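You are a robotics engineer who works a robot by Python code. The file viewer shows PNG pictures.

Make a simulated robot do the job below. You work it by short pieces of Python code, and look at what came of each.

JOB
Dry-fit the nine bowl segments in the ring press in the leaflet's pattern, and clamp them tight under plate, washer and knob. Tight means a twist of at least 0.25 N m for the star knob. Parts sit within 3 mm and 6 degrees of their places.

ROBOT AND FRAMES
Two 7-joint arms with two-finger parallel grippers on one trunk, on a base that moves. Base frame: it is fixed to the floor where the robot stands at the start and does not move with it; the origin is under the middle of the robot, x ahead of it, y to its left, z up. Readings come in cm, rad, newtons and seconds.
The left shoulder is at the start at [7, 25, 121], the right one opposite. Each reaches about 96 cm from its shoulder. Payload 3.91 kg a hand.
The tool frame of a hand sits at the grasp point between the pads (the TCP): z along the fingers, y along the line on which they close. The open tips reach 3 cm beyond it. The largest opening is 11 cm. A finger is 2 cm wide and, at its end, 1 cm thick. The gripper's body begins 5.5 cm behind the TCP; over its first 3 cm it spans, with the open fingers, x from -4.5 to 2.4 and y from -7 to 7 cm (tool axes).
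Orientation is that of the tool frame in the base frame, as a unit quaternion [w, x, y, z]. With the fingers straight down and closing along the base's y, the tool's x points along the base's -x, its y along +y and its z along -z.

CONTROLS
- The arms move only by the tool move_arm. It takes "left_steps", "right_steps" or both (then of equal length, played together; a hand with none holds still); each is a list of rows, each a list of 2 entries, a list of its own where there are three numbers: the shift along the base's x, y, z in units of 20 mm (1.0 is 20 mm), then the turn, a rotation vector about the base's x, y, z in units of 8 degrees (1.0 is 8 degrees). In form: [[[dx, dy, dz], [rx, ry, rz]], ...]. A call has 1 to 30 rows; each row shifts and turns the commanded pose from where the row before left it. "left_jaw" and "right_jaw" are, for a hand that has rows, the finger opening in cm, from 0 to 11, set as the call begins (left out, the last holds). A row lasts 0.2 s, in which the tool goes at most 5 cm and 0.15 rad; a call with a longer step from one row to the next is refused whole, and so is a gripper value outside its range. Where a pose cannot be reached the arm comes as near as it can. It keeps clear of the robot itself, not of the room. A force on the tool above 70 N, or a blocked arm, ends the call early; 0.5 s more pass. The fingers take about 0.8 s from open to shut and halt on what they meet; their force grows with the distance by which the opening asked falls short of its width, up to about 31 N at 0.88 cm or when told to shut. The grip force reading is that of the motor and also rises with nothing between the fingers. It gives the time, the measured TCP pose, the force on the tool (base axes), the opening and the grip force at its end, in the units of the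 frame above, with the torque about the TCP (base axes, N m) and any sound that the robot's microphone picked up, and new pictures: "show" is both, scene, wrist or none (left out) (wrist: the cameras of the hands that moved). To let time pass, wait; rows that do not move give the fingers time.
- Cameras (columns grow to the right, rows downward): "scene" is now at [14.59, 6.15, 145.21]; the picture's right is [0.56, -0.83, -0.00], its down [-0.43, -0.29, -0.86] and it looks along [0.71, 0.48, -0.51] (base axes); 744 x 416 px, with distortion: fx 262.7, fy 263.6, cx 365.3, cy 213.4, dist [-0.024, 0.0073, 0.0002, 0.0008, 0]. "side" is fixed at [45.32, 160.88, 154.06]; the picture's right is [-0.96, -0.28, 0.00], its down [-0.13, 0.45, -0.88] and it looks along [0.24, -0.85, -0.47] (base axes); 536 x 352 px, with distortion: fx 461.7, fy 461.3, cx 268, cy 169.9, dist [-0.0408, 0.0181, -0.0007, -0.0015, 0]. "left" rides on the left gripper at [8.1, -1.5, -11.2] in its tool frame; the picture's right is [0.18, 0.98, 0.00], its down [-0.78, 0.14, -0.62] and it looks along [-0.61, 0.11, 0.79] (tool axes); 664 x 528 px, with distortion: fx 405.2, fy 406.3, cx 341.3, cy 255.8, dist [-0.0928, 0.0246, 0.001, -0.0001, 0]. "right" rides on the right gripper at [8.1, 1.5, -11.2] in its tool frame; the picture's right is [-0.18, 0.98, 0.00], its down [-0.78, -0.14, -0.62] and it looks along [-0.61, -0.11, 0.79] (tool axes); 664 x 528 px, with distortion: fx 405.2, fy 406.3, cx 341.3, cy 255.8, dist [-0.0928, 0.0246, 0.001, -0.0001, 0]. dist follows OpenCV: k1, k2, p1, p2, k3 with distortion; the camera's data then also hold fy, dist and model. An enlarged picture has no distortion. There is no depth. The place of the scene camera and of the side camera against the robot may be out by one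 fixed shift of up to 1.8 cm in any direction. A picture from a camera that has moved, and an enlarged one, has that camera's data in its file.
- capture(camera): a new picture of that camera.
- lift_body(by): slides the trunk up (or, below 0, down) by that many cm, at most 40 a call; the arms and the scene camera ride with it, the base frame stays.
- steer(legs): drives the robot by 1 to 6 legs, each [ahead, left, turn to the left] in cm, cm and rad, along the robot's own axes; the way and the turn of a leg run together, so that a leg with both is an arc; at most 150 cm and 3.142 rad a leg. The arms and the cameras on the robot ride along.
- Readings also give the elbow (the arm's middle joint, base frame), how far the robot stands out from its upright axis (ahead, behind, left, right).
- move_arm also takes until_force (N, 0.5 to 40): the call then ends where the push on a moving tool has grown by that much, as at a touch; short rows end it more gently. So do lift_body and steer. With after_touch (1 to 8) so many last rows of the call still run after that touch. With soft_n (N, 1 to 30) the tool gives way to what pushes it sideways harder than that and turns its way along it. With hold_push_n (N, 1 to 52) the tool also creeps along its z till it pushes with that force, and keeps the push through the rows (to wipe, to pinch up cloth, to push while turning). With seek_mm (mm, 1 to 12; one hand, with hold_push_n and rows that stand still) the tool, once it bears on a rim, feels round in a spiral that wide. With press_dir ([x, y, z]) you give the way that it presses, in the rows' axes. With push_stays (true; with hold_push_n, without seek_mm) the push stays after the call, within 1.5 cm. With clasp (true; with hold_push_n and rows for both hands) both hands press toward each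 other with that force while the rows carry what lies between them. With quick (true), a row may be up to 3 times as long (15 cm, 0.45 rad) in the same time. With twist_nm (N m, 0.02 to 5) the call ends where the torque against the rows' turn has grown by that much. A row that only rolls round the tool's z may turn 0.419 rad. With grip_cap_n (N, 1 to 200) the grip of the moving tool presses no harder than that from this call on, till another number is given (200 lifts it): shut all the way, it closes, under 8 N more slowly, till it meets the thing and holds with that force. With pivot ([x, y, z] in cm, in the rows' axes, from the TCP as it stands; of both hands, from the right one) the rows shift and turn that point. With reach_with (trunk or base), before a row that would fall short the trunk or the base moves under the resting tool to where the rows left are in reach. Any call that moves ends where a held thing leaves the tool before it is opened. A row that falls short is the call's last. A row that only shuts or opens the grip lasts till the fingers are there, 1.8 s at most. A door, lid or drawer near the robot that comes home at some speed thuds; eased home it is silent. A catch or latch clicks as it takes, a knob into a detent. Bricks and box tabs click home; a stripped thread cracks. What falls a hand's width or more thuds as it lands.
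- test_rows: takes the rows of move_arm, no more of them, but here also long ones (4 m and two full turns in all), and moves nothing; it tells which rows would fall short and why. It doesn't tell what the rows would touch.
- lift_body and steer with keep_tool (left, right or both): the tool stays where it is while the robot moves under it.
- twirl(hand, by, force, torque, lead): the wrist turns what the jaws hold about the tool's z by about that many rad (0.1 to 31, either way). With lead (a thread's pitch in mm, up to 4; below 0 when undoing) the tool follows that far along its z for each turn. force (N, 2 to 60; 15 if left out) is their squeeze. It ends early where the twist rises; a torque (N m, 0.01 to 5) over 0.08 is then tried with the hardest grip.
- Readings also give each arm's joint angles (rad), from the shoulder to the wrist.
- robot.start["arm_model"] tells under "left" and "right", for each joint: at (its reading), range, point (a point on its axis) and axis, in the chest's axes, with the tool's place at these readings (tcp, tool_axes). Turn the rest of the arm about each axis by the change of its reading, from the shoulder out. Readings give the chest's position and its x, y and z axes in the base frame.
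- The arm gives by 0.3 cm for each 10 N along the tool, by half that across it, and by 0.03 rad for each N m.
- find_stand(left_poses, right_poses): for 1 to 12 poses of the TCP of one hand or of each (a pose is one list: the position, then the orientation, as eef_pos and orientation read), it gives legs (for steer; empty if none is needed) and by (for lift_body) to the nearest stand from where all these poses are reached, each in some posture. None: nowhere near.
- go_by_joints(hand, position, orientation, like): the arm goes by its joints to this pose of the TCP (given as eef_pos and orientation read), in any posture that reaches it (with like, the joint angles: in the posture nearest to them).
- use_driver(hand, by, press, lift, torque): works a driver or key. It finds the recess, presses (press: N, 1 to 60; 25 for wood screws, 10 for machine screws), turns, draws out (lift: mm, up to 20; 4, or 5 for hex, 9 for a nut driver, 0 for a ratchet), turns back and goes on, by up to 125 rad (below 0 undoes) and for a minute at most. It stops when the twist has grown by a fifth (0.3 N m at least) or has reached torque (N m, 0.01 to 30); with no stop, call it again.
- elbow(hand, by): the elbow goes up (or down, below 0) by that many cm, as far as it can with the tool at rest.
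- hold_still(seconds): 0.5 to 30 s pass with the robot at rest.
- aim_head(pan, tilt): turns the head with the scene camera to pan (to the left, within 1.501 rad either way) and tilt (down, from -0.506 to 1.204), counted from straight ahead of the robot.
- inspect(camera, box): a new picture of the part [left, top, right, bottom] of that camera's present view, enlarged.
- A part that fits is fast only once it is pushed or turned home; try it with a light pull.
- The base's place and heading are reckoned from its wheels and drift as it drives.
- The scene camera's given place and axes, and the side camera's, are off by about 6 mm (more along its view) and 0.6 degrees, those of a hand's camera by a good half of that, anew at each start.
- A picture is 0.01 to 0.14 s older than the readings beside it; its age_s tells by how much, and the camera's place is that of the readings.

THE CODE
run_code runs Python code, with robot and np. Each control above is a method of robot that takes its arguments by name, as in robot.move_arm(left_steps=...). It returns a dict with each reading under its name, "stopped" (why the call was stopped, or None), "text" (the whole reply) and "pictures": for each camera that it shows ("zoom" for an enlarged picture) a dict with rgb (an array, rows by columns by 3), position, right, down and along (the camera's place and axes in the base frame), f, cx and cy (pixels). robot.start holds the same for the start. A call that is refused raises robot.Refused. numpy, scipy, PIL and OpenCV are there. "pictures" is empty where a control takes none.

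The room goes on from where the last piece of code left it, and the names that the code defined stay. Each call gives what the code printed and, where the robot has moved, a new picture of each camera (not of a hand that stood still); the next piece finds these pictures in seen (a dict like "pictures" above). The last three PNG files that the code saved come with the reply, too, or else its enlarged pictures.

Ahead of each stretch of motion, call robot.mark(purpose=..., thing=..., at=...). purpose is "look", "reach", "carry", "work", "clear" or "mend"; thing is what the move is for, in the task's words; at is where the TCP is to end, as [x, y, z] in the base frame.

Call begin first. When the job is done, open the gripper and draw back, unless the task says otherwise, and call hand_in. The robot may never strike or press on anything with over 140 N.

Request:
begin()

```text
The code runs in /workdir/runs/start0.
time: 0.0
left_eef_pos: [44.97, 36.29, 112.64]
left_orientation: [0.0, -0.001, 1.0, 0.0]
left_contact_force: [0.9, 0.3, -0.6]
left_ft_torque: [-0.01, 0.01, 0.0]
left_finger_gap: 11.0
left_finger_force: 0.0
left_joint angles: [1.168, 1.183, -0.766, 2.136, 1.674, -2.009, 0.915]
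left_elbow: [22.47, 61.37, 115.88]
right_eef_pos: [47.31, -41.07, 110.0]
right_orientation: [-0.001, 0.0, 1.0, 0.0]
right_contact_force: [-0.2, -0.4, 0.6]
right_ft_torque: [0.01, 0.0, 0.01]
right_finger_gap: 11.0
right_finger_force: 0.0
right_joint angles: [1.459, 1.323, -1.213, 2.04, -1.482, 1.805, -2.419]
right_elbow: [18.29, -63.06, 120.16]
trunk travel left (down, up): [-64.5, 29.5]
robot x, y, heading: [0.0, 0.16, 0.003]
stands out: [52.8, 29.0, 69.9, 71.0]
chest position: [0.38, 0.03, 120.98]
chest axes: [[1.0, 0.0, -0.0029], [0.0, 1.0, 0.0001], [0.0029, -0.0001, 1.0]]
head pan, tilt: [0.592, 0.538]
at 0 s; pictures: scene, right, left, side
```

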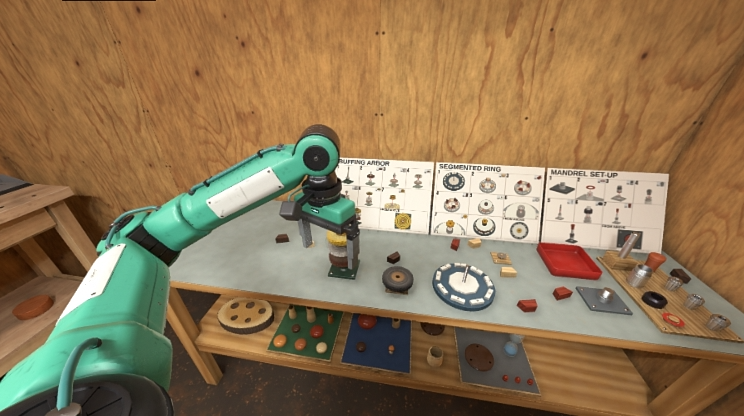

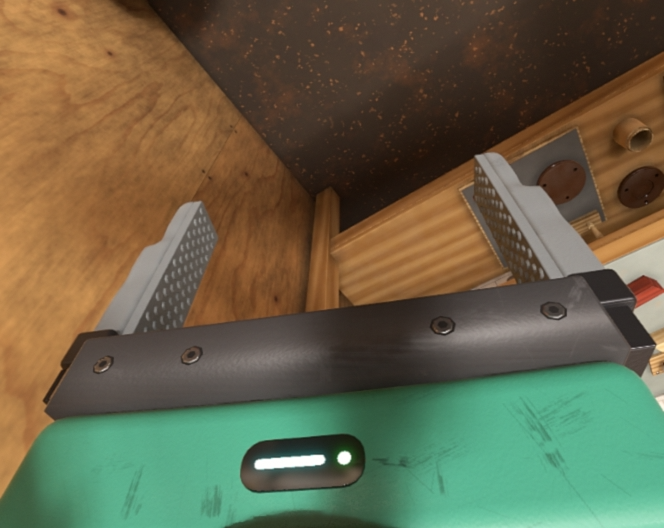

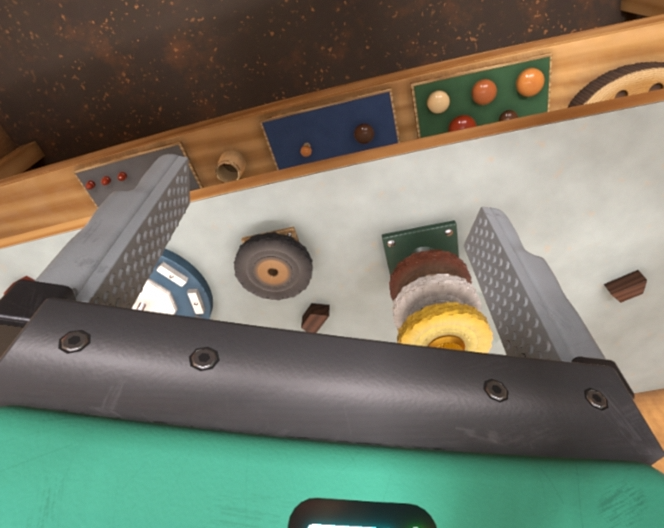

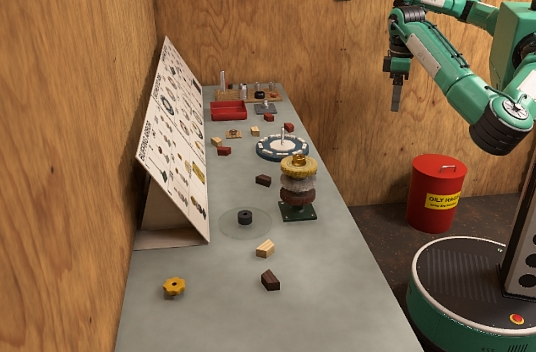

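```python
from PIL import Image
import cv2, json
def save(p,name):
    Image.fromarray(p['rgb']).save(name)
r=robot.inspect(camera='scene',box=[428,155,552,245]); save(r['pictures']['zoom'],'a.png')
print({k:v for k,v in r['pictures']['zoom'].items() if k!='rgb'}, r['pictures']['zoom']['rgb'].shape)
r=robot.inspect(camera='scene',box=[420,230,580,325]); save(r['pictures']['zoom'],'b.png')
r=robot.inspect(camera='side',box=[150,110,330,310]); save(r['pictures']['zoom'],'c.png')
print(robot.start.keys())
print(robot.start['arm_model'])
for k,p in robot.start['pictures'].items(): print(k,{a:b for a,b in p.items() if a!='rgb'})
```

```text
{'position': array([ 14.59,   6.15, 145.21]), 'right': array([ 0.5575, -0.8302, -0.0017]), 'down': array([-0.4273, -0.2852, -0.8579]), 'along': array([ 0.7118,  0.479 , -0.5137]), 'f': 1209.1, 'cx': -206.3, 'cy': 270.6, 'age_s': 0.103} (417, 744, 3)
dict_keys(['stopped', 'text', 'time', 'left_eef_pos', 'left_orientation', 'left_contact_force', 'left_ft_torque', 'left_finger_gap', 'left_finger_force', 'left_joint angles', 'left_elbow', 'right_eef_pos', 'right_orientation', 'right_contact_force', 'right_ft_torque', 'right_finger_gap', 'right_finger_force', 'right_joint angles', 'right_elbow', 'trunk travel left (down, up)', 'robot x, y, heading', 'stands out', 'chest position', 'chest axes', 'head pan, tilt', 'pictures', 'arm_model'])
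{'left': {'at': [1.16693, 1.18386, -0.76672, 2.13611, 1.6736, -2.00922, 0.9142], 'range': [[-1.15192, 2.96706], [-0.40143, 2.56563], [-2.56563, 2.56563], [0.03491, 2.51327], [-2.86234, 2.86234], [-2.00713, 2.00713], [-3.00197, 3.00197]], 'point': [[6.65, 17.45, 0.05], [6.65, 25.01, 0.05], [10.82, 36.13, -1.72], [22.29, 61.53, -5.02], [30.34, 54.33, 0.23], [44.19, 36.28, 10.97], [44.22, 36.28, 5.47]], 'axis': [[0.0, -1.0, 0.0001], [0.3904, 0.0001, 0.9207], [-0.3474, -0.9261, 0.1474], [0.3432, -0.2718, -0.8991], [-0.5508, 0.7171, -0.4271], [-0.792, -0.6105, -0.0036], [-0.0046, 0.0001, 1.0]], 'slides': [False, False, False, False, False, False, False], 'tcp': [44.28, 36.28, -8.03], 'tool_axes': [[-1.0, -0.0001, -0.0046], [-0.0001, 1.0, -0.0001], [0.0046, -0.0001, -1.0]]}, 'right': {'at': [1.4584, 1.32279, -1.21231, 2.03959, -1.48248, 1.80415, -2.41868], 'range': [[-1.15192, 2.96706], [-0.40143, 2.56563], [-2.56563, 2.56563], [0.03491, 2.51327], [-2.86234, 2.86234], [-2.00713, 2.00713], [-3.00197, 3.00197]], 'point': [[6.65, -17.43, 0.05], [6.65, -24.99, 0.06], [9.58, -36.62, -0.27], [18.29, -63.3, -0.51], [28.21, -57.21, 2.44], [46.55, -41.03, 8.34], [46.58, -41.03, 2.84]], 'axis': [[0.0, -1.0, 0.0001], [-0.1093, -0.0001, -0.994], [0.244, -0.9694, -0.0267], [-0.2357, -0.086, 0.968], [0.7289, 0.6431, 0.2346], [-0.661, 0.7504, -0.0031], [0.0047, 0.0, -1.0]], 'slides': [False, False, False, False, False, False, False], 'tcp': [46.64, -41.03, -10.66], 'tool_axes': [[-1.0, 0.0007, -0.0047], [0.0007, 1.0, 0.0], [0.0047, 0.0, -1.0]]}}
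scene {'position': array([ 14.59,   6.15, 145.21]), 'right': array([ 0.5575, -0.8302, -0.0017]), 'down': array([-0.4273, -0.2852, -0.8579]), 'along': array([ 0.7118,  0.479 , -0.5137]), 'f': 262.7, 'cx': 365.3, 'cy': 213.4, 'fy': 263.6, 'dist': array([-0.024 ,  0.0073,  0.0002,  0.0008,  0.    ]), 'model': 'radial', 'age_s': 0.103}
right {'position': array([ 39.02, -39.47, 121.17]), 'right': array([0.1788, 0.9839, 0.0013]), 'down': array([ 0.7755, -0.1418,  0.6153]), 'along': array([ 0.6055, -0.1089, -0.7883]), 'f': 405.2, 'cx': 341.3, 'cy': 255.8, 'fy': 406.3, 'dist': array([-0.0928,  0.0246,  0.001 , -0.0001,  0.    ]), 'model': 'radial', 'age_s': 0.101}
left {'position': array([ 36.94,  34.82, 123.81]), 'right': array([-1.785e-01,  9.840e-01,  1.000e-04]), 'down': array([0.7769, 0.1409, 0.6138]), 'along': array([ 0.6039,  0.1096, -0.7896]), 'f': 405.2, 'cx': 341.3, 'cy': 255.8, 'fy': 406.3, 'dist': array([-0.0928,  0.0246,  0.001 , -0.0001,  0.    ]), 'model': 'radial', 'age_s': 0.09}
side {'position': array([ 45.32, 160.88, 154.06]), 'right': array([-0.9608, -0.2772,  0.    ]), 'down': array([-0.1304,  0.452 , -0.8824]), 'along': array([ 0.2446, -0.8479, -0.4704]), 'f': 461.7, 'cx': 268.0, 'cy': 169.9, 'fy': 461.3, 'dist': array([-0.0408,  0.0181, -0.0007, -0.0015,  0.    ]), 'model': 'radial', 'age_s': 0.082}
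at 0 s; pictures: a.png, b.png, c.png
```

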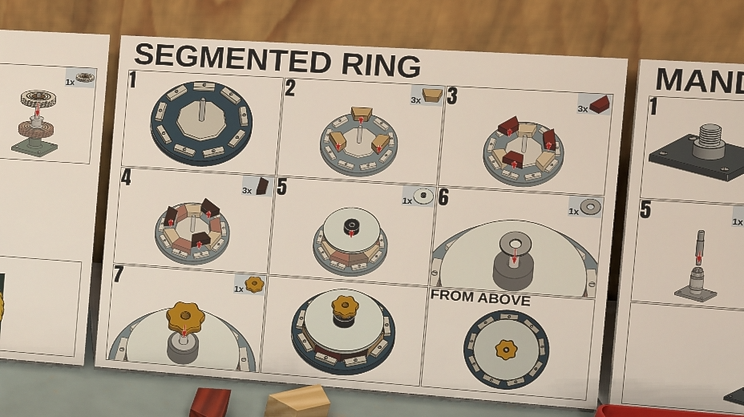

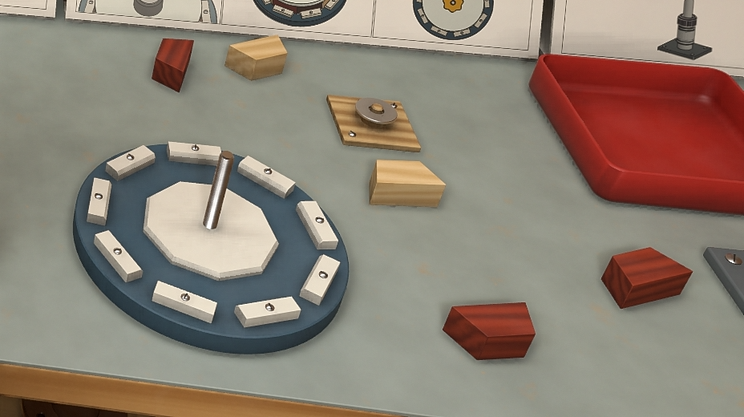

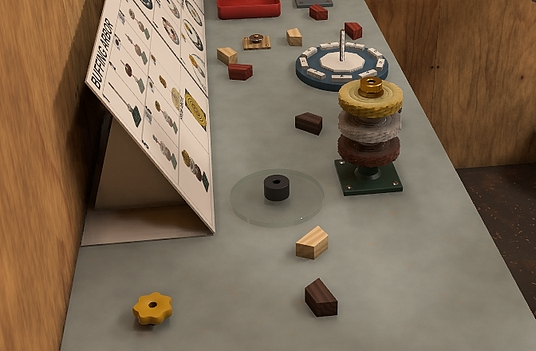

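```python
def zoom(cam,box,name=None):
    r=robot.inspect(camera=cam,box=box); p=r['pictures']['zoom']
    if name: save(p,name)
    return p
zoom('scene',[434,167,510,196],'a.png')
zoom('scene',[490,169,550,202],'b.png')
zoom('scene',[432,192,510,220],'c.png')
```

```text
at 0 s; pictures: a.png, b.png, c.png
```

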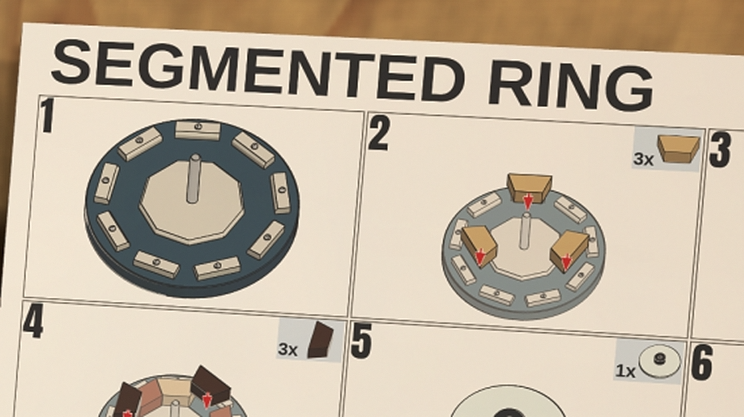

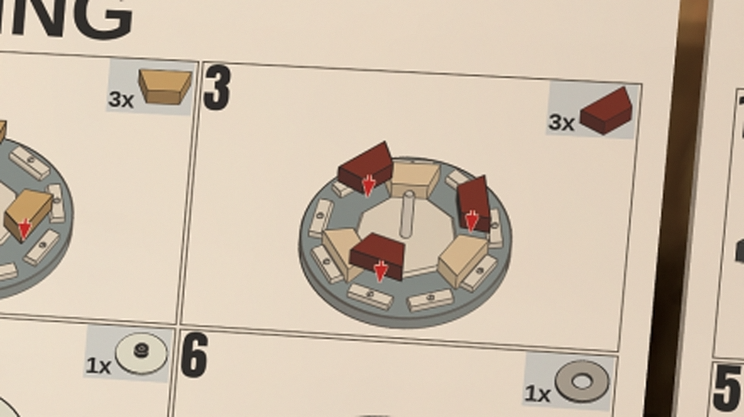

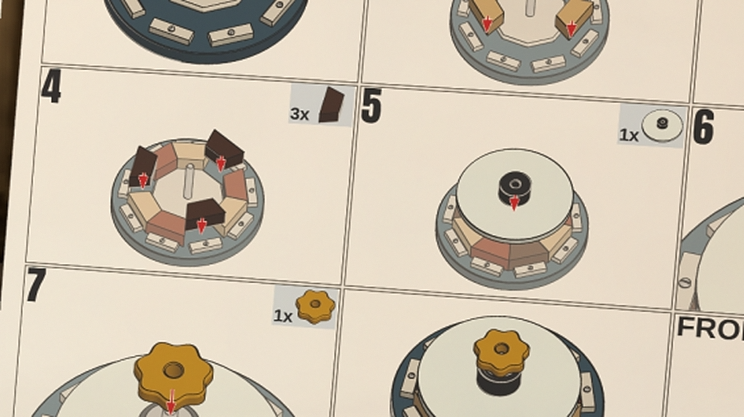

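```python
zoom('scene',[230,195,440,313],'a.png')
zoom('scene',[540,215,744,345],'b.png')
zoom('side',[195,65,320,175],'c.png')
```

```text
at 0 s; pictures: a.png, b.png, c.png
```

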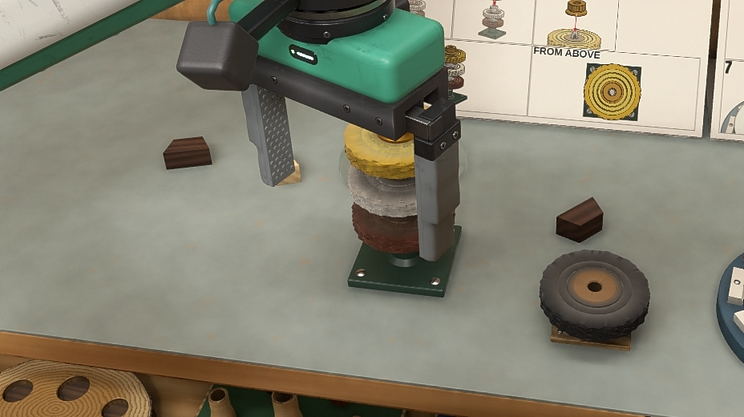

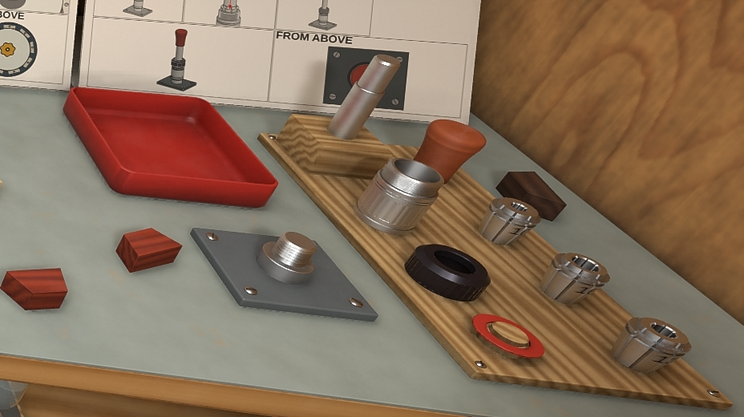

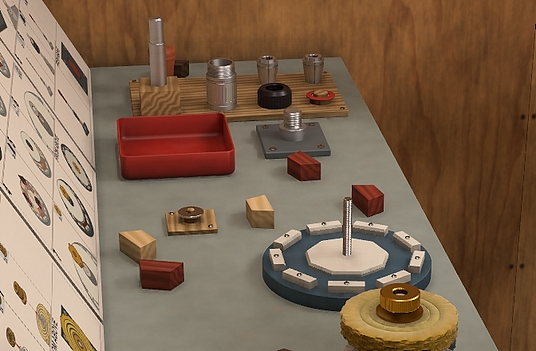

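```python
def Kd(p):
    K=np.array([[p['f'],0,p['cx']],[0,p.get('fy',p['f']),p['cy']],[0,0,1.]])
    return K, np.array(p.get('dist',np.zeros(5)),float)
def Rm(p):
    R=np.array([p['right'],p['down'],p['along']],float)
    U,_,V=np.linalg.svd(R); return U@V
def ray(p,u,v):
    K,d=Kd(p)
    xy=cv2.undistortPointsIter(np.array([[[u,v]]],float),K,d,None,None,(3,50,1e-9))[0,0]
    w=Rm(p).T@np.array([xy[0],xy[1],1.]); return np.array(p['position'],float), w/np.linalg.norm(w)
def onz(p,u,v,z):
    o,w=ray(p,u,v); return o+w*(z-o[2])/w[2]
def proj(p,P):
    P=np.atleast_2d(np.array(P,float)); K,d=Kd(p)
    c=(P-np.array(p['position']))@Rm(p).T
    x=c[:,0]/c[:,2]; y=c[:,1]/c[:,2]; r2=x*x+y*y
    k=1+d[0]*r2+d[1]*r2**2+d[4]*r2**3
    xd=x*k+2*d[2]*x*y+d[3]*(r2+2*x*x); yd=y*k+d[2]*(r2+2*y*y)+2*d[3]*x*y
    return np.stack([K[0,0]*xd+K[0,2],K[1,1]*yd+K[1,2]],1)
def tri(*obs):
    A=np.zeros((3,3));b=np.zeros(3);L=[]
    for p,u,v in obs:
        o,w=ray(p,u,v);M=np.eye(3)-np.outer(w,w);A+=M;b+=M@o;L.append((o,M))
    X=np.linalg.solve(A,b); return X,[round(float(np.linalg.norm(M@(X-o))),2) for o,M in L]
np.set_printoptions(precision=2,suppress=True)
zs=zoom('scene',[420,230,580,325]); zd=zoom('side',[195,65,320,175])
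print('stud top',tri((zs,227,155),(zd,347,199)))
print('stud base',tri((zs,211,226),(zd,347,253)))
print('washer peg',tri((zs,377,106),(zd,190,210)))
S0=robot.start['pictures']
print('green hole',tri((S0['left'],391,240),(S0['scene'],331,272)))
print('green hole',tri((S0['left'],448,231),(S0['scene'],331,272)))
```

```text
stud top (array([82.34, 13.95, 90.36]), [0.1, 0.1])
stud base (array([82.27, 13.76, 83.65]), [0.12, 0.12])
washer peg (array([104.01,   6.19,  83.32]), [0.04, 0.04])
green hole (array([53.41, 42.24, 97.11]), [1.37, 1.37])
green hole (array([62.55, 52.74, 82.66]), [0.29, 0.29])
at 0 s; pictures: 011_zoom.png, 012_zoom.png
```

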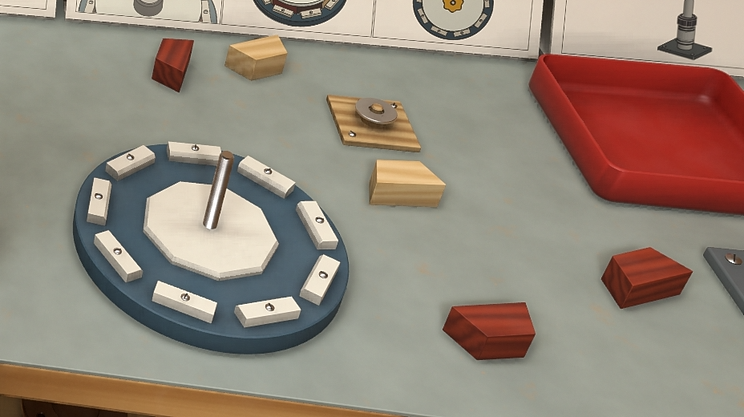

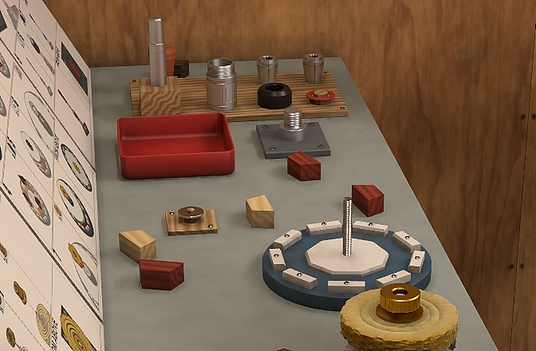

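```python
def ortho(p,x0,x1,y0,y1,z,s=5,grid=10,img=None):
    # up = +x, left = +y
    H=int((x1-x0)*s);W=int((y1-y0)*s)
    X,Y=np.meshgrid(x1-(np.arange(H)+.5)/s,y1-(np.arange(W)+.5)/s,indexing='ij')
    P=np.stack([X.ravel(),Y.ravel(),np.full(X.size,z)],1)
    uv=proj(p,P).astype(np.float32)
    im=cv2.remap(p['rgb'],uv[:,0].reshape(H,W),uv[:,1].reshape(H,W),cv2.INTER_CUBIC)
    if grid:
        ov=im.copy()
        for x in np.arange(np.ceil(x0/grid)*grid,x1,grid):
            r=int((x1-x)*s);cv2.line(ov,(0,r),(W,r),(0,255,255),1)
        for y in np.arange(np.ceil(y0/grid)*grid,y1,grid):
            c=int((y1-y)*s);cv2.line(ov,(c,0),(c,H),(0,255,255),1)
        im=cv2.addWeighted(im,.7,ov,.3,0)
        for x in np.arange(np.ceil(x0/grid)*grid,x1,grid):
            cv2.putText(im,'%g'%x,(2,int((x1-x)*s)),0,.4,(255,255,0))
        for y in np.arange(np.ceil(y0/grid)*grid,y1,grid):
            cv2.putText(im,'%g'%y,(int((y1-y)*s),12),0,.4,(255,255,0))
    return im
Image.fromarray(ortho(S0['scene'],10,160,-70,130,81)).save('a.png')
Image.fromarray(ortho(S0['side'],10,160,-70,130,81)).save('b.png')
zoom('side',[140,190,300,310],'c.png')
```

```text
at 0 s; pictures: a.png, b.png, c.png
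```

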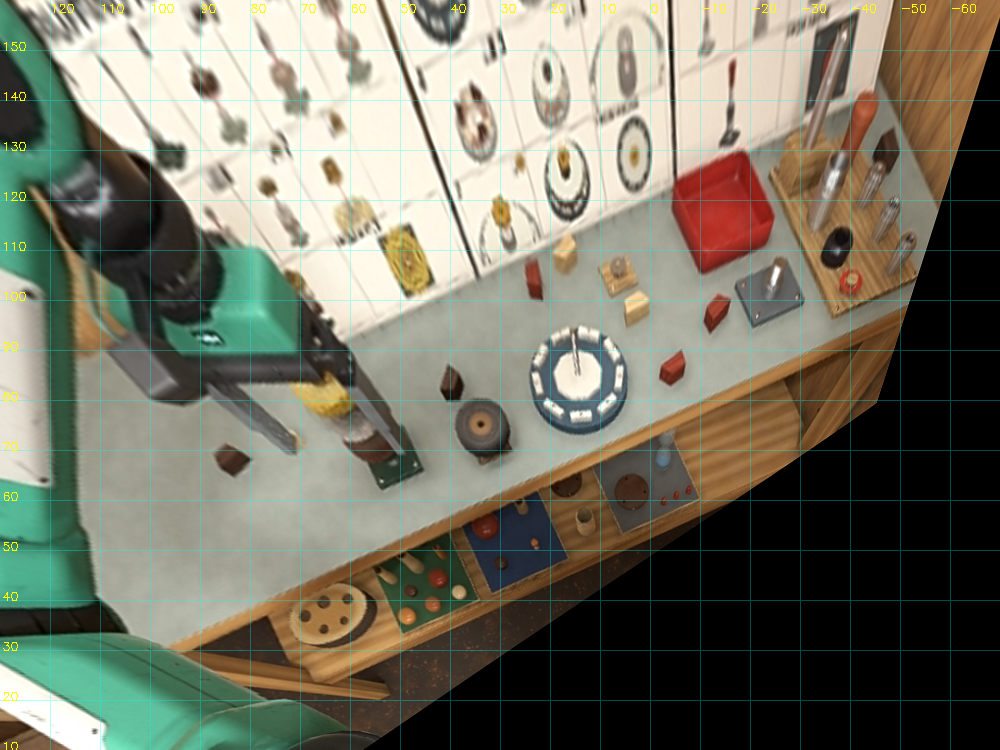

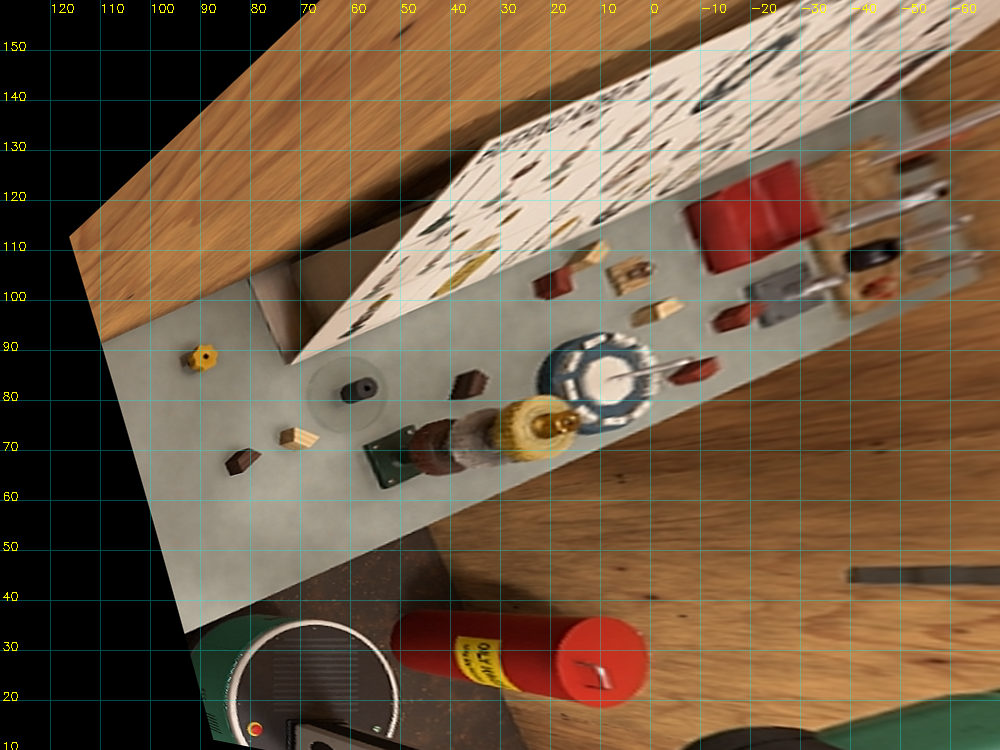

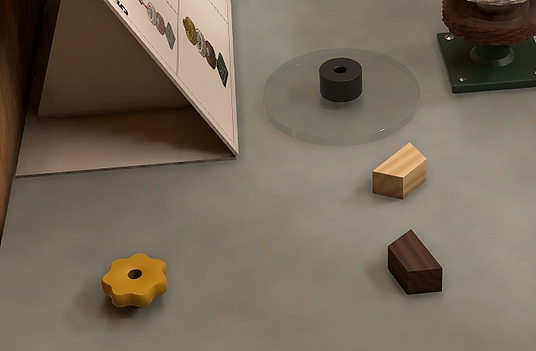

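```python
e1=onz(S0['scene'],175,280,81);e2=onz(S0['scene'],735,354,81)
print(e1,e2)
d=e1-e2; TH=np.arctan2(d[1],d[0])-np.pi/2; print(np.degrees(TH))
def toB(P):
    P=np.array(P,float);c,s=np.cos(TH),np.sin(TH);Q=P.copy();Q[...,0]=c*P[...,0]+s*P[...,1];Q[...,1]=-s*P[...,0]+c*P[...,1];return Q
def frB(P):
    P=np.array(P,float);c,s=np.cos(TH),-np.sin(TH);Q=P.copy();Q[...,0]=c*P[...,0]+s*P[...,1];Q[...,1]=-s*P[...,0]+c*P[...,1];return Q
print(toB(e1),toB(e2))
for uv in [(152,5),(240,110),(312,197)]: print('wall',toB(onz(S0['right'],*uv,0)))
for uv in [(435,232),(408,222),(452,226),(350,207),(400,201)]: print('side floor',toB(onz(S0['side'],*uv,0)))
print('shelf cup',toB(tri((S0['right'],640,142),(S0['left'],228,172),(S0['scene'],436,351))[0]))
zoom('side',[380,130,536,352],'a.png')
zoom('side',[370,0,536,170],'b.png')
zoom('scene',[150,260,450,416],'c.png')
```

```text
[31.53 95.25 81.  ] [ 98.17 -50.1   81.  ]
24.633186315291233
[68.36 73.44 81.  ] [ 68.36 -86.46  81.  ]
wall [ -1.17 -99.05   0.  ]
wall [ 33.73 -99.34   0.  ]
wall [ 70.06 -99.8    0.  ]
side floor [-17.58 -69.85   0.  ]
side floor [ -6.4  -81.74   0.  ]
side floor [-30.19 -73.87   0.  ]
side floor [  22.49 -102.7     0.  ]
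side floor [ -11.   -104.65    0.  ]
shelf cup [ 80.75 -18.13  43.01]
at 0 s; pictures: a.png, b.png, c.png
```

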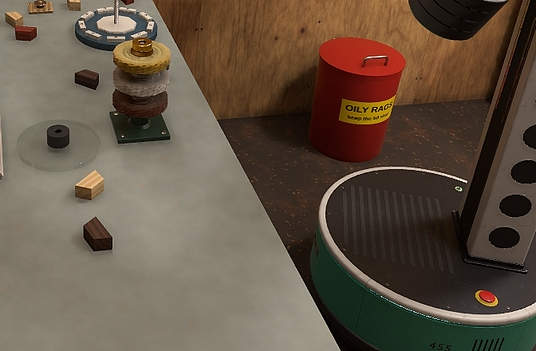

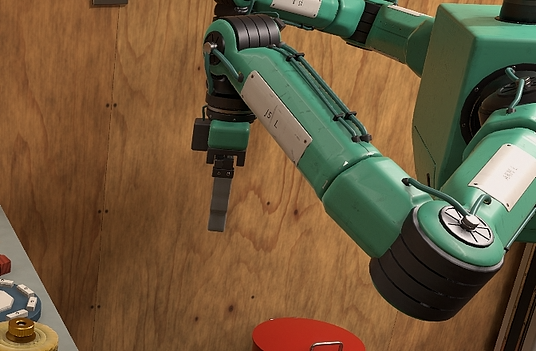

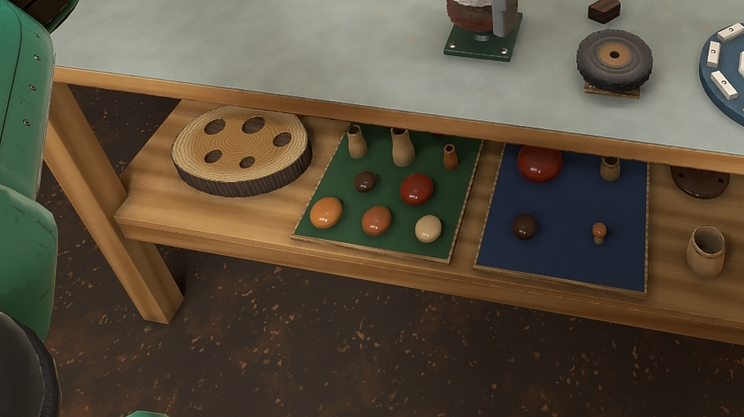

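```python
zA=zoom('scene',[620,240,744,310],'a.png')
zB=zoom('side',[200,62,290,120],'b.png')
zC=zoom('scene',[402,250,526,320],'c.png')
```

```text
at 0 s; pictures: a.png, b.png, c.png
```

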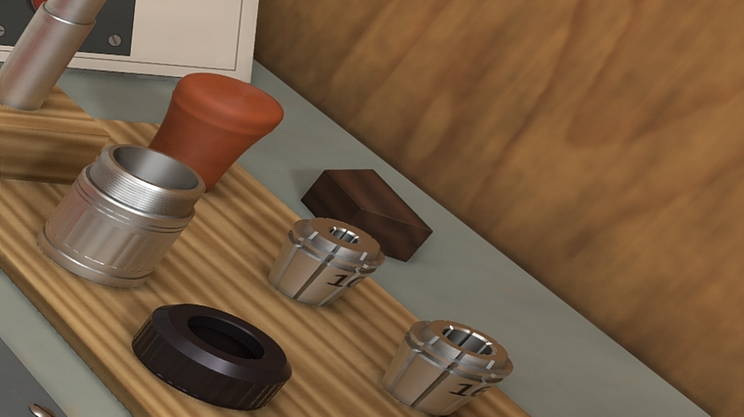

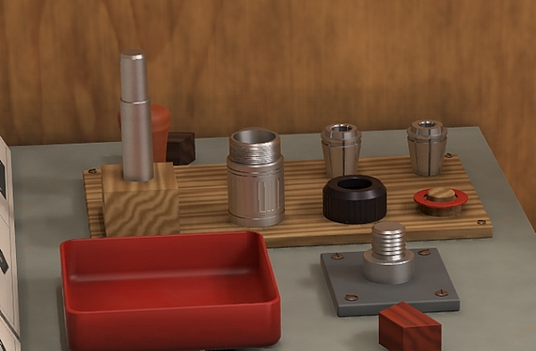

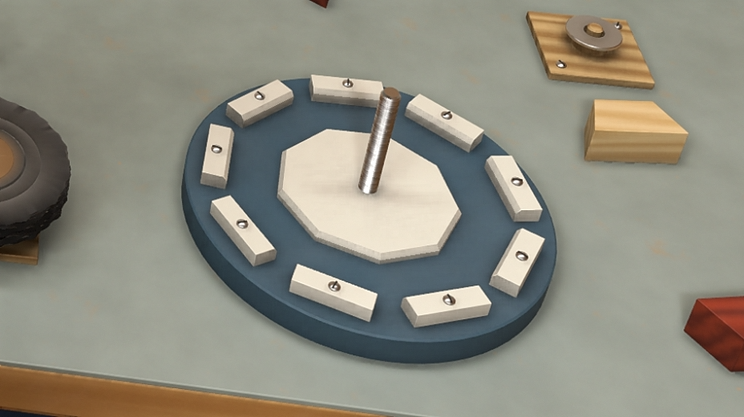

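```python
for uv in [(255,62),(500,250),(700,408)]: print('bench end',toB(onz(zA,*uv,81)))
for uv in [(10,146),(480,127)]: print('bench end side',toB(onz(zB,*uv,81)))
for uv in [(323,170),(373,169),(432,231),(356,209)]: print('dark3 top',toB(onz(zA,*uv,83.4)))
for uv in [(301,200),(407,262)]: print('dark3 bot',toB(onz(zA,*uv,81)))
print('handle top',toB(tri((zA,230,98),(zB,141,108))[0]))
print('mandrel top',toB(onz(zB,133,53,95)))
print('collet',toB(tri((zA,467,337),(zB,341,128))[0]),toB(onz(zA,343,233,85.5)))
scr=[(347,82),(260,95),(216,148),(242,223),(334,286),(449,299),(522,255),(517,181),(447,114)]
for z in (83.8,84.2):
    P=np.array([onz(zC,*uv,z) for uv in scr]); c=P.mean(0); print(c,np.linalg.norm(P-c,axis=1),np.degrees(np.arctan2(*(P-c)[:,1::-1].T))%40)
non=[(326,128),(282,153),(277,192),(315,236),(383,255),(440,245),(459,210),(436,167)]
P=np.array([onz(zC,*uv,83.6) for uv in non]); c=onz(zC,368,187,83.6); print(c,np.linalg.norm(P-c,axis=1))
zD=zoom('side',[245,118,335,177],'a.png')
zE=zoom('side',[200,115,290,174],'b.png')
zF=zoom('scene',[440,225,564,295],'c.png')
```

```text
bench end [ 112.35 -101.67   81.  ]
bench end [  95.56 -101.8    81.  ]
bench end [  84.69 -101.59   81.  ]
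bench end side [ 107.88 -103.4    81.  ]
bench end side [  67.04 -102.7    81.  ]
dark3 top [ 98.2  -93.85  83.4 ]
dark3 top [ 98.75 -96.75  83.4 ]
dark3 top [ 93.63 -95.67  83.4 ]
dark3 top [ 94.9  -93.02  83.4 ]
dark3 bot [ 98.31 -94.09  81.  ]
dark3 bot [ 93.69 -95.86  81.  ]
handle top [ 97.3  -85.97  88.82]
mandrel top [ 98.08 -81.02  95.  ]
collet [ 81.46 -85.67  86.87] [ 90.07 -87.67  85.5 ]
[82.43 13.95 83.8 ] [8.1  8.   8.05 8.09 8.12 8.01 8.02 8.05 8.14] [24.48 24.3  24.92 24.76 24.3  24.31 24.7  24.54 24.5 ]
[81.99 13.9  84.2 ] [8.05 7.94 8.   8.04 8.06 7.96 7.97 8.   8.09] [24.48 24.3  24.92 24.76 24.3  24.31 24.7  24.54 24.5 ]
[82.3 13.9 83.6] [4.62 4.7  5.02 5.19 4.8  4.74 4.6  4.46]
at 0 s; pictures: a.png, b.png, c.png
```

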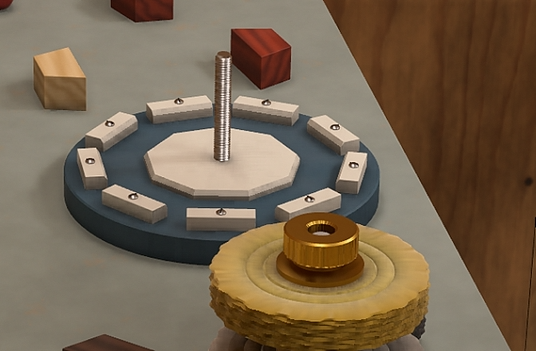

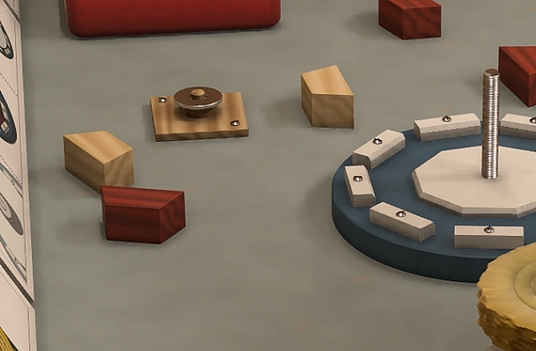

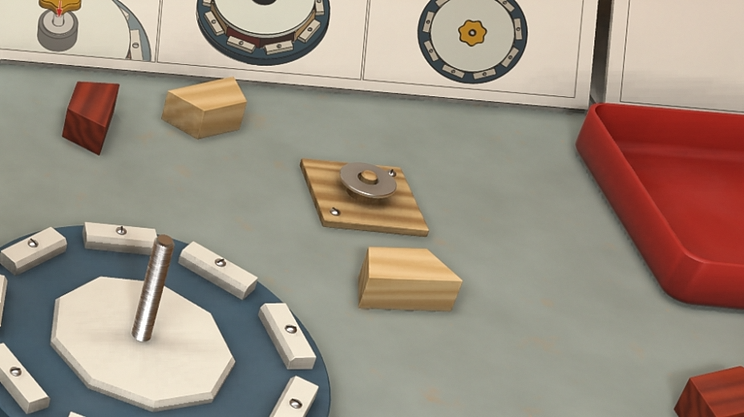

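```python
from scipy.optimize import least_squares
from scipy.spatial.transform import Rotation as Rot
from scipy.ndimage import map_coordinates, gaussian_filter
for a,b in [((369,247),(311,93)),((366,277),(353,96)),((462,281),(335,65)),((426,249),(301,73)),((359,308),(353,128))]:
    print(tri((zF,*a),(zE,*b)))
for a,b in [((78,82),(101,186)),((119,84),(103,201)),((106,125),(185,192)),((67,108),(160,207))]:
    print(onz(zF,*a,83.4),onz(zE,*b,83.4))
```

```text
(array([96.55,  4.96, 83.68]), [0.1, 0.1])
(array([93.8 ,  4.65, 83.68]), [0.09, 0.09])
(array([96.43,  0.12, 83.71]), [0.11, 0.11])
(array([98.11,  2.21, 83.77]), [0.12, 0.12])
(array([93.88,  4.46, 81.33]), [0.09, 0.09])
[103.24  24.06  83.4 ] [104.73  21.22  83.4 ]
[104.54  21.72  83.4 ] [103.83  23.16  83.4 ]
[99.66 21.09 83.4 ] [99.55 20.62 83.4 ]
[100.03  23.75  83.4 ] [100.26  23.    83.4 ]
at 0 s; pictures: none, as the robot has not moved
```

```python
T20=np.tan(np.radians(20))
def Rz(a): c,s=np.cos(a),np.sin(a); return np.array([[c,-s,0],[s,c,0],[0,0,1.]])
SEG=dict(L=5.2,W=2.6,H=2.4)
def segverts(L=None,W=None,H=None):
    # origin: bottom centre (mid-width); +x = outward (long side)
    L=L or SEG['L'];W=W or SEG['W'];H=H or SEG['H'];l=L-2*W*T20
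    b=np.array([[W/2,-L/2],[W/2,L/2],[-W/2,l/2],[-W/2,-l/2]])
    return np.r_[np.c_[b,np.zeros(4)],np.c_[b,np.full(4,H)]]
FACES=[(3,2,1,0),(4,5,6,7),(0,1,5,4),(1,2,6,5),(2,3,7,6),(3,0,4,7)]
def visedges(V,cam,faces=FACES):
    E=set()
    for f in faces:
        n=np.cross(V[f[1]]-V[f[0]],V[f[2]]-V[f[1]]);n/=np.linalg.norm(n)
        w=cam-V[list(f)].mean(0)
        if n@w/np.linalg.norm(w)>0.0:
            for i in range(len(f)): E.add(tuple(sorted((f[i],f[(i+1)%len(f)]))))
    return sorted(E)
def prep(p):
    if '_g' not in p: p['_g']=gaussian_filter(np.sqrt(p['rgb'].astype(float))*16,(0.7,0.7,0))
    return p['_g']
def search(p,uv,n,rng):
    g=prep(p);t=np.arange(-rng-1,rng+1.01,.5)
    pts=uv[:,None,:]+t[None,:,None]*n[:,None,:]
    tg=np.c_[-n[:,1],n[:,0]]
    val=0
    for o in (-1.5,0,1.5):
        q=pts+o*tg[:,None,:]
        val=val+np.stack([map_coordinates(g[...,c],[q[...,1],q[...,0]],order=1,mode='nearest') for c in range(3)],-1)/3
    gr=np.linalg.norm(val[:,2:]-val[:,:-2],axis=-1);tt=t[1:-1]
    k=np.argmax((gr*np.exp(-.5*(tt/(rng*.9))**2))[:,1:-1],1)+1;i=np.arange(len(k))
    a,b,c=gr[i,k-1],gr[i,k],gr[i,k+1];den=a-2*b+c
    off=np.clip(np.where(den<-1e-6,.5*(a-c)/np.where(den<-1e-6,den,-1),0),-1,1)
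    q=uv+(tt[k]+off*.5)[:,None]*n
    H,W=g.shape[:2];ok=(q[:,0]>2)&(q[:,0]<W-3)&(q[:,1]>2)&(q[:,1]<H-3)
    return q,b*ok
def edgefit(model,x0,pics,rngs=(10,6,4,3,2),prior=None,thr=2.5,verbose=True):
    # model(x,i,sel)-> (uvA, uvB, sel): projected sample points and a second point along the edge
    x=np.array(x0,float)
    for rng in rngs:
        D=[]
        for i,p in enumerate(pics):
            A,B,sel=model(x,i,None);d=B-A;d/=np.linalg.norm(d,axis=1)[:,None]+1e-12;n=np.c_[-d[:,1],d[:,0]]
            q,s=search(p,A,n,rng);w=np.clip(s/8,0,1)*(s>thr)
            if 'mask' in p:
                w=w*map_coordinates(p['mask'].astype(float),[A[:,1],A[:,0]],order=0)
            D.append((q,n,w,sel))
        def res(x):
            r=[((model(x,i,D[i][3])[0]-D[i][0])*D[i][1]).sum(1)*D[i][2] for i in range(len(pics))]
            if prior: r.append(prior(x))
            return np.concatenate(r)
        o=least_squares(res,x,loss='cauchy',f_scale=max(.5,rng/5));x=o.x
    if verbose:
        r=np.abs(o.fun);print(' fit: n',(r>0).sum(),'med',np.median(r[r>0]).round(2))
    return x
def samp(V,E,n=12):
    t=np.linspace(.1,.9,n)[:,None]
    A=np.concatenate([V[a]+t*(V[b]-V[a]) for a,b in E]);B=np.concatenate([V[a]+(t+.01)*(V[b]-V[a]) for a,b in E]);return A,B
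def overlay(p,uv,sc=2,pad=30,crop=True):
    im=cv2.resize(p['rgb'],None,fx=sc,fy=sc,interpolation=cv2.INTER_CUBIC)
    for u,v in uv: cv2.circle(im,(int(round((u+.5)*sc-.5)),int(round((v+.5)*sc-.5))),1,(0,255,0),-1)
    if crop:
        a=np.maximum((uv.min(0)-pad)*sc,0).astype(int);b=((uv.max(0)+pad)*sc).astype(int);im=im[a[1]:b[1],a[0]:b[0]]
    return im
def sheet(ims,name,cols=4):
    h=max(i.shape[0] for i in ims);w=max(i.shape[1] for i in ims);rows=-(-len(ims)//cols)
    o=np.zeros((rows*h,min(cols,len(ims))*w,3),np.uint8)
    for k,i in enumerate(ims): o[k//cols*h:k//cols*h+i.shape[0],k%cols*w:k%cols*w+i.shape[1]]=i
    Image.fromarray(o).save(name)
def zoomat(cam,P,mag=6,full=None):
    p=full or robot.capture(camera=cam)['pictures'][cam]
    H,W=p['rgb'].shape[:2];u,v=proj(p,P)[0];w=W/mag/2;h=H/mag/2
    u=np.clip(u,w,W-w);v=np.clip(v,h,H-h)
    return zoom(cam,[int(round(u-w)),int(round(v-h)),int(round(u+w)),int(round(v+h))])
def mk(pics,free):
    def model(x,i,sel):
        V=(segverts(*x[4:7]) if free else segverts())@Rz(x[3]).T+x[:3]
        if free and i==1: V=V+np.array([0,0,x[7]])
        sel=sel or visedges(V,pics[i]['position']);A,B=samp(V,sel);return proj(pics[i],A),proj(pics[i],B),sel
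    return model
ims=[]
for x0 in ([96.2,3.0,81.3,np.radians(210)],[102,22.6,81.3,np.radians(-83)]):
    pics=[zF,zE];m=mk(pics,True)
    x=edgefit(m,x0+[5.2,2.6,2.4,0],pics);print(x,np.degrees(x[3]))
    ims+=[overlay(p,m(x,i,None)[0],3,15) for i,p in enumerate(pics)]
sheet(ims,'a.png',2)
```

```text
fit: n 216 med 0.12
[96.28  2.96 81.17  3.67  5.16  2.57  2.39  0.25] 210.14246640046798
 fit: n 240 med 0.18
[101.85  22.67  81.06  -1.45   5.17   2.59   2.33   0.28] -83.00394441504618
at 0 s; pictures: a.png
```

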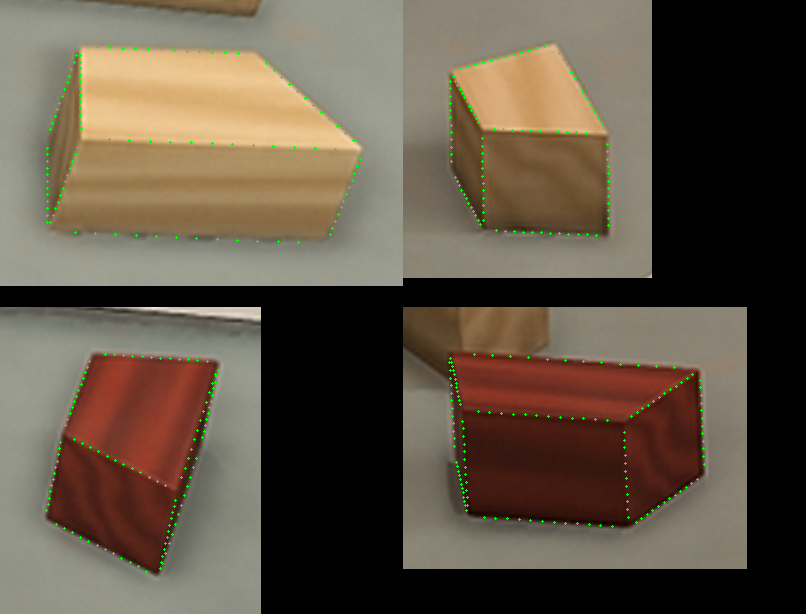

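```python
SEG=dict(L=5.17,W=2.59,H=2.39)
# press params: R, thick, ap, hn, cn, r_in, r_out, halfL, hs, cs, stud_h, stud_r
PP=np.array([9.4,1.8,4.5,0.5,0.2,7.3,8.6,1.8,0.8,0.25,7.3,0.5])
def press_parts(q):
    R,th,ap,hn,cn,ri,ro,hl,hs,cs,sh,sr=q;parts=[]
    a=np.radians(20+40*np.arange(9));u=np.c_[np.cos(a),np.sin(a)]/np.cos(np.radians(20))
    V=np.r_[np.c_[u*ap,np.zeros(9)],np.c_[u*ap,np.full(9,hn-cn)],np.c_[u*(ap-cn),np.full(9,hn)]]
    F=[tuple(range(18,27))]+[(o+i,o+(i+1)%9,o+9+(i+1)%9,o+9+i) for o in (0,9) for i in range(9)]
    parts.append((V,F))
    pr=np.array([[ri,0],[ro,0],[ro,hs],[ri+cs,hs],[ri,hs-cs]])
    V=np.r_[np.c_[pr[:,0],np.full(5,-hl),pr[:,1]],np.c_[pr[:,0],np.full(5,hl),pr[:,1]]]
    F=[(0,1,2,3,4),(9,8,7,6,5)]+[((i+1)%5,i,5+i,5+(i+1)%5) for i in range(1,5)]
    for k in range(9): parts.append((V@Rz(np.radians(40*k)).T,F))
    return parts
def press_pts(pose,q,cam,sel=None,n=6):
    Rr=Rz(pose[3]);c=np.array(pose[:3]);parts=press_parts(q);camL=(np.array(cam)-c)@Rr
    if sel is None: sel=([visedges(V,camL,F) for V,F in parts],np.arctan2(camL[1],camL[0]))
    A=[];B=[]
    for (V,F),E in zip(parts,sel[0]):
        a,b=samp(V,E,n);A.append(a);B.append(b)
    for z,ang in ((0,np.linspace(-2,2,50)+sel[1]),(-q[1],np.linspace(-1.2,1.2,30)+sel[1])):
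        A.append(np.c_[q[0]*np.cos(ang),q[0]*np.sin(ang),np.full(len(ang),z)]);B.append(np.c_[q[0]*np.cos(ang+.002),q[0]*np.sin(ang+.002),np.full(len(ang),z)])
    for s in (-1,1):
        an=sel[1]+s*np.pi/2;zz=np.linspace(1,6.8,14);a=np.c_[np.full(14,q[11]*np.cos(an)),np.full(14,q[11]*np.sin(an)),zz];A.append(a);B.append(a+[0,0,.02])
    return np.concatenate(A)@Rr.T+c,np.concatenate(B)@Rr.T+c,sel
pics=[zC,zD]
mk_=np.ones(zD['rgb'].shape[:2],bool);mk_[215:,275:]=0;mk_[238:,205:]=0;zD['mask']=mk_
def m(x,i,sel):
    A,B,sel=press_pts(x[:4]+[0,0,x[4]*i,0],x[5:],pics[i]['position'],sel);return proj(pics[i],A),proj(pics[i],B),sel
x=edgefit(m,np.r_[82.3,13.92,83.05,np.radians(24.5),0.25,PP],pics,rngs=(5,4,3,2,2),prior=lambda x:(x[5:]-PP)*2)
print(x,np.degrees(x[3]))
sheet([overlay(p,m(x,i,None)[0],3,15) for i,p in enumerate(pics)],'a.png',1)
```

```text
fit: n 1825 med 0.45
[82.36 13.96 82.89  0.43  0.21  9.58  1.71  4.55  0.57  0.23  7.24  8.58
  1.99  0.88  0.23  7.3   0.47] 24.36457662167024
at 0 s; pictures: a.png
```

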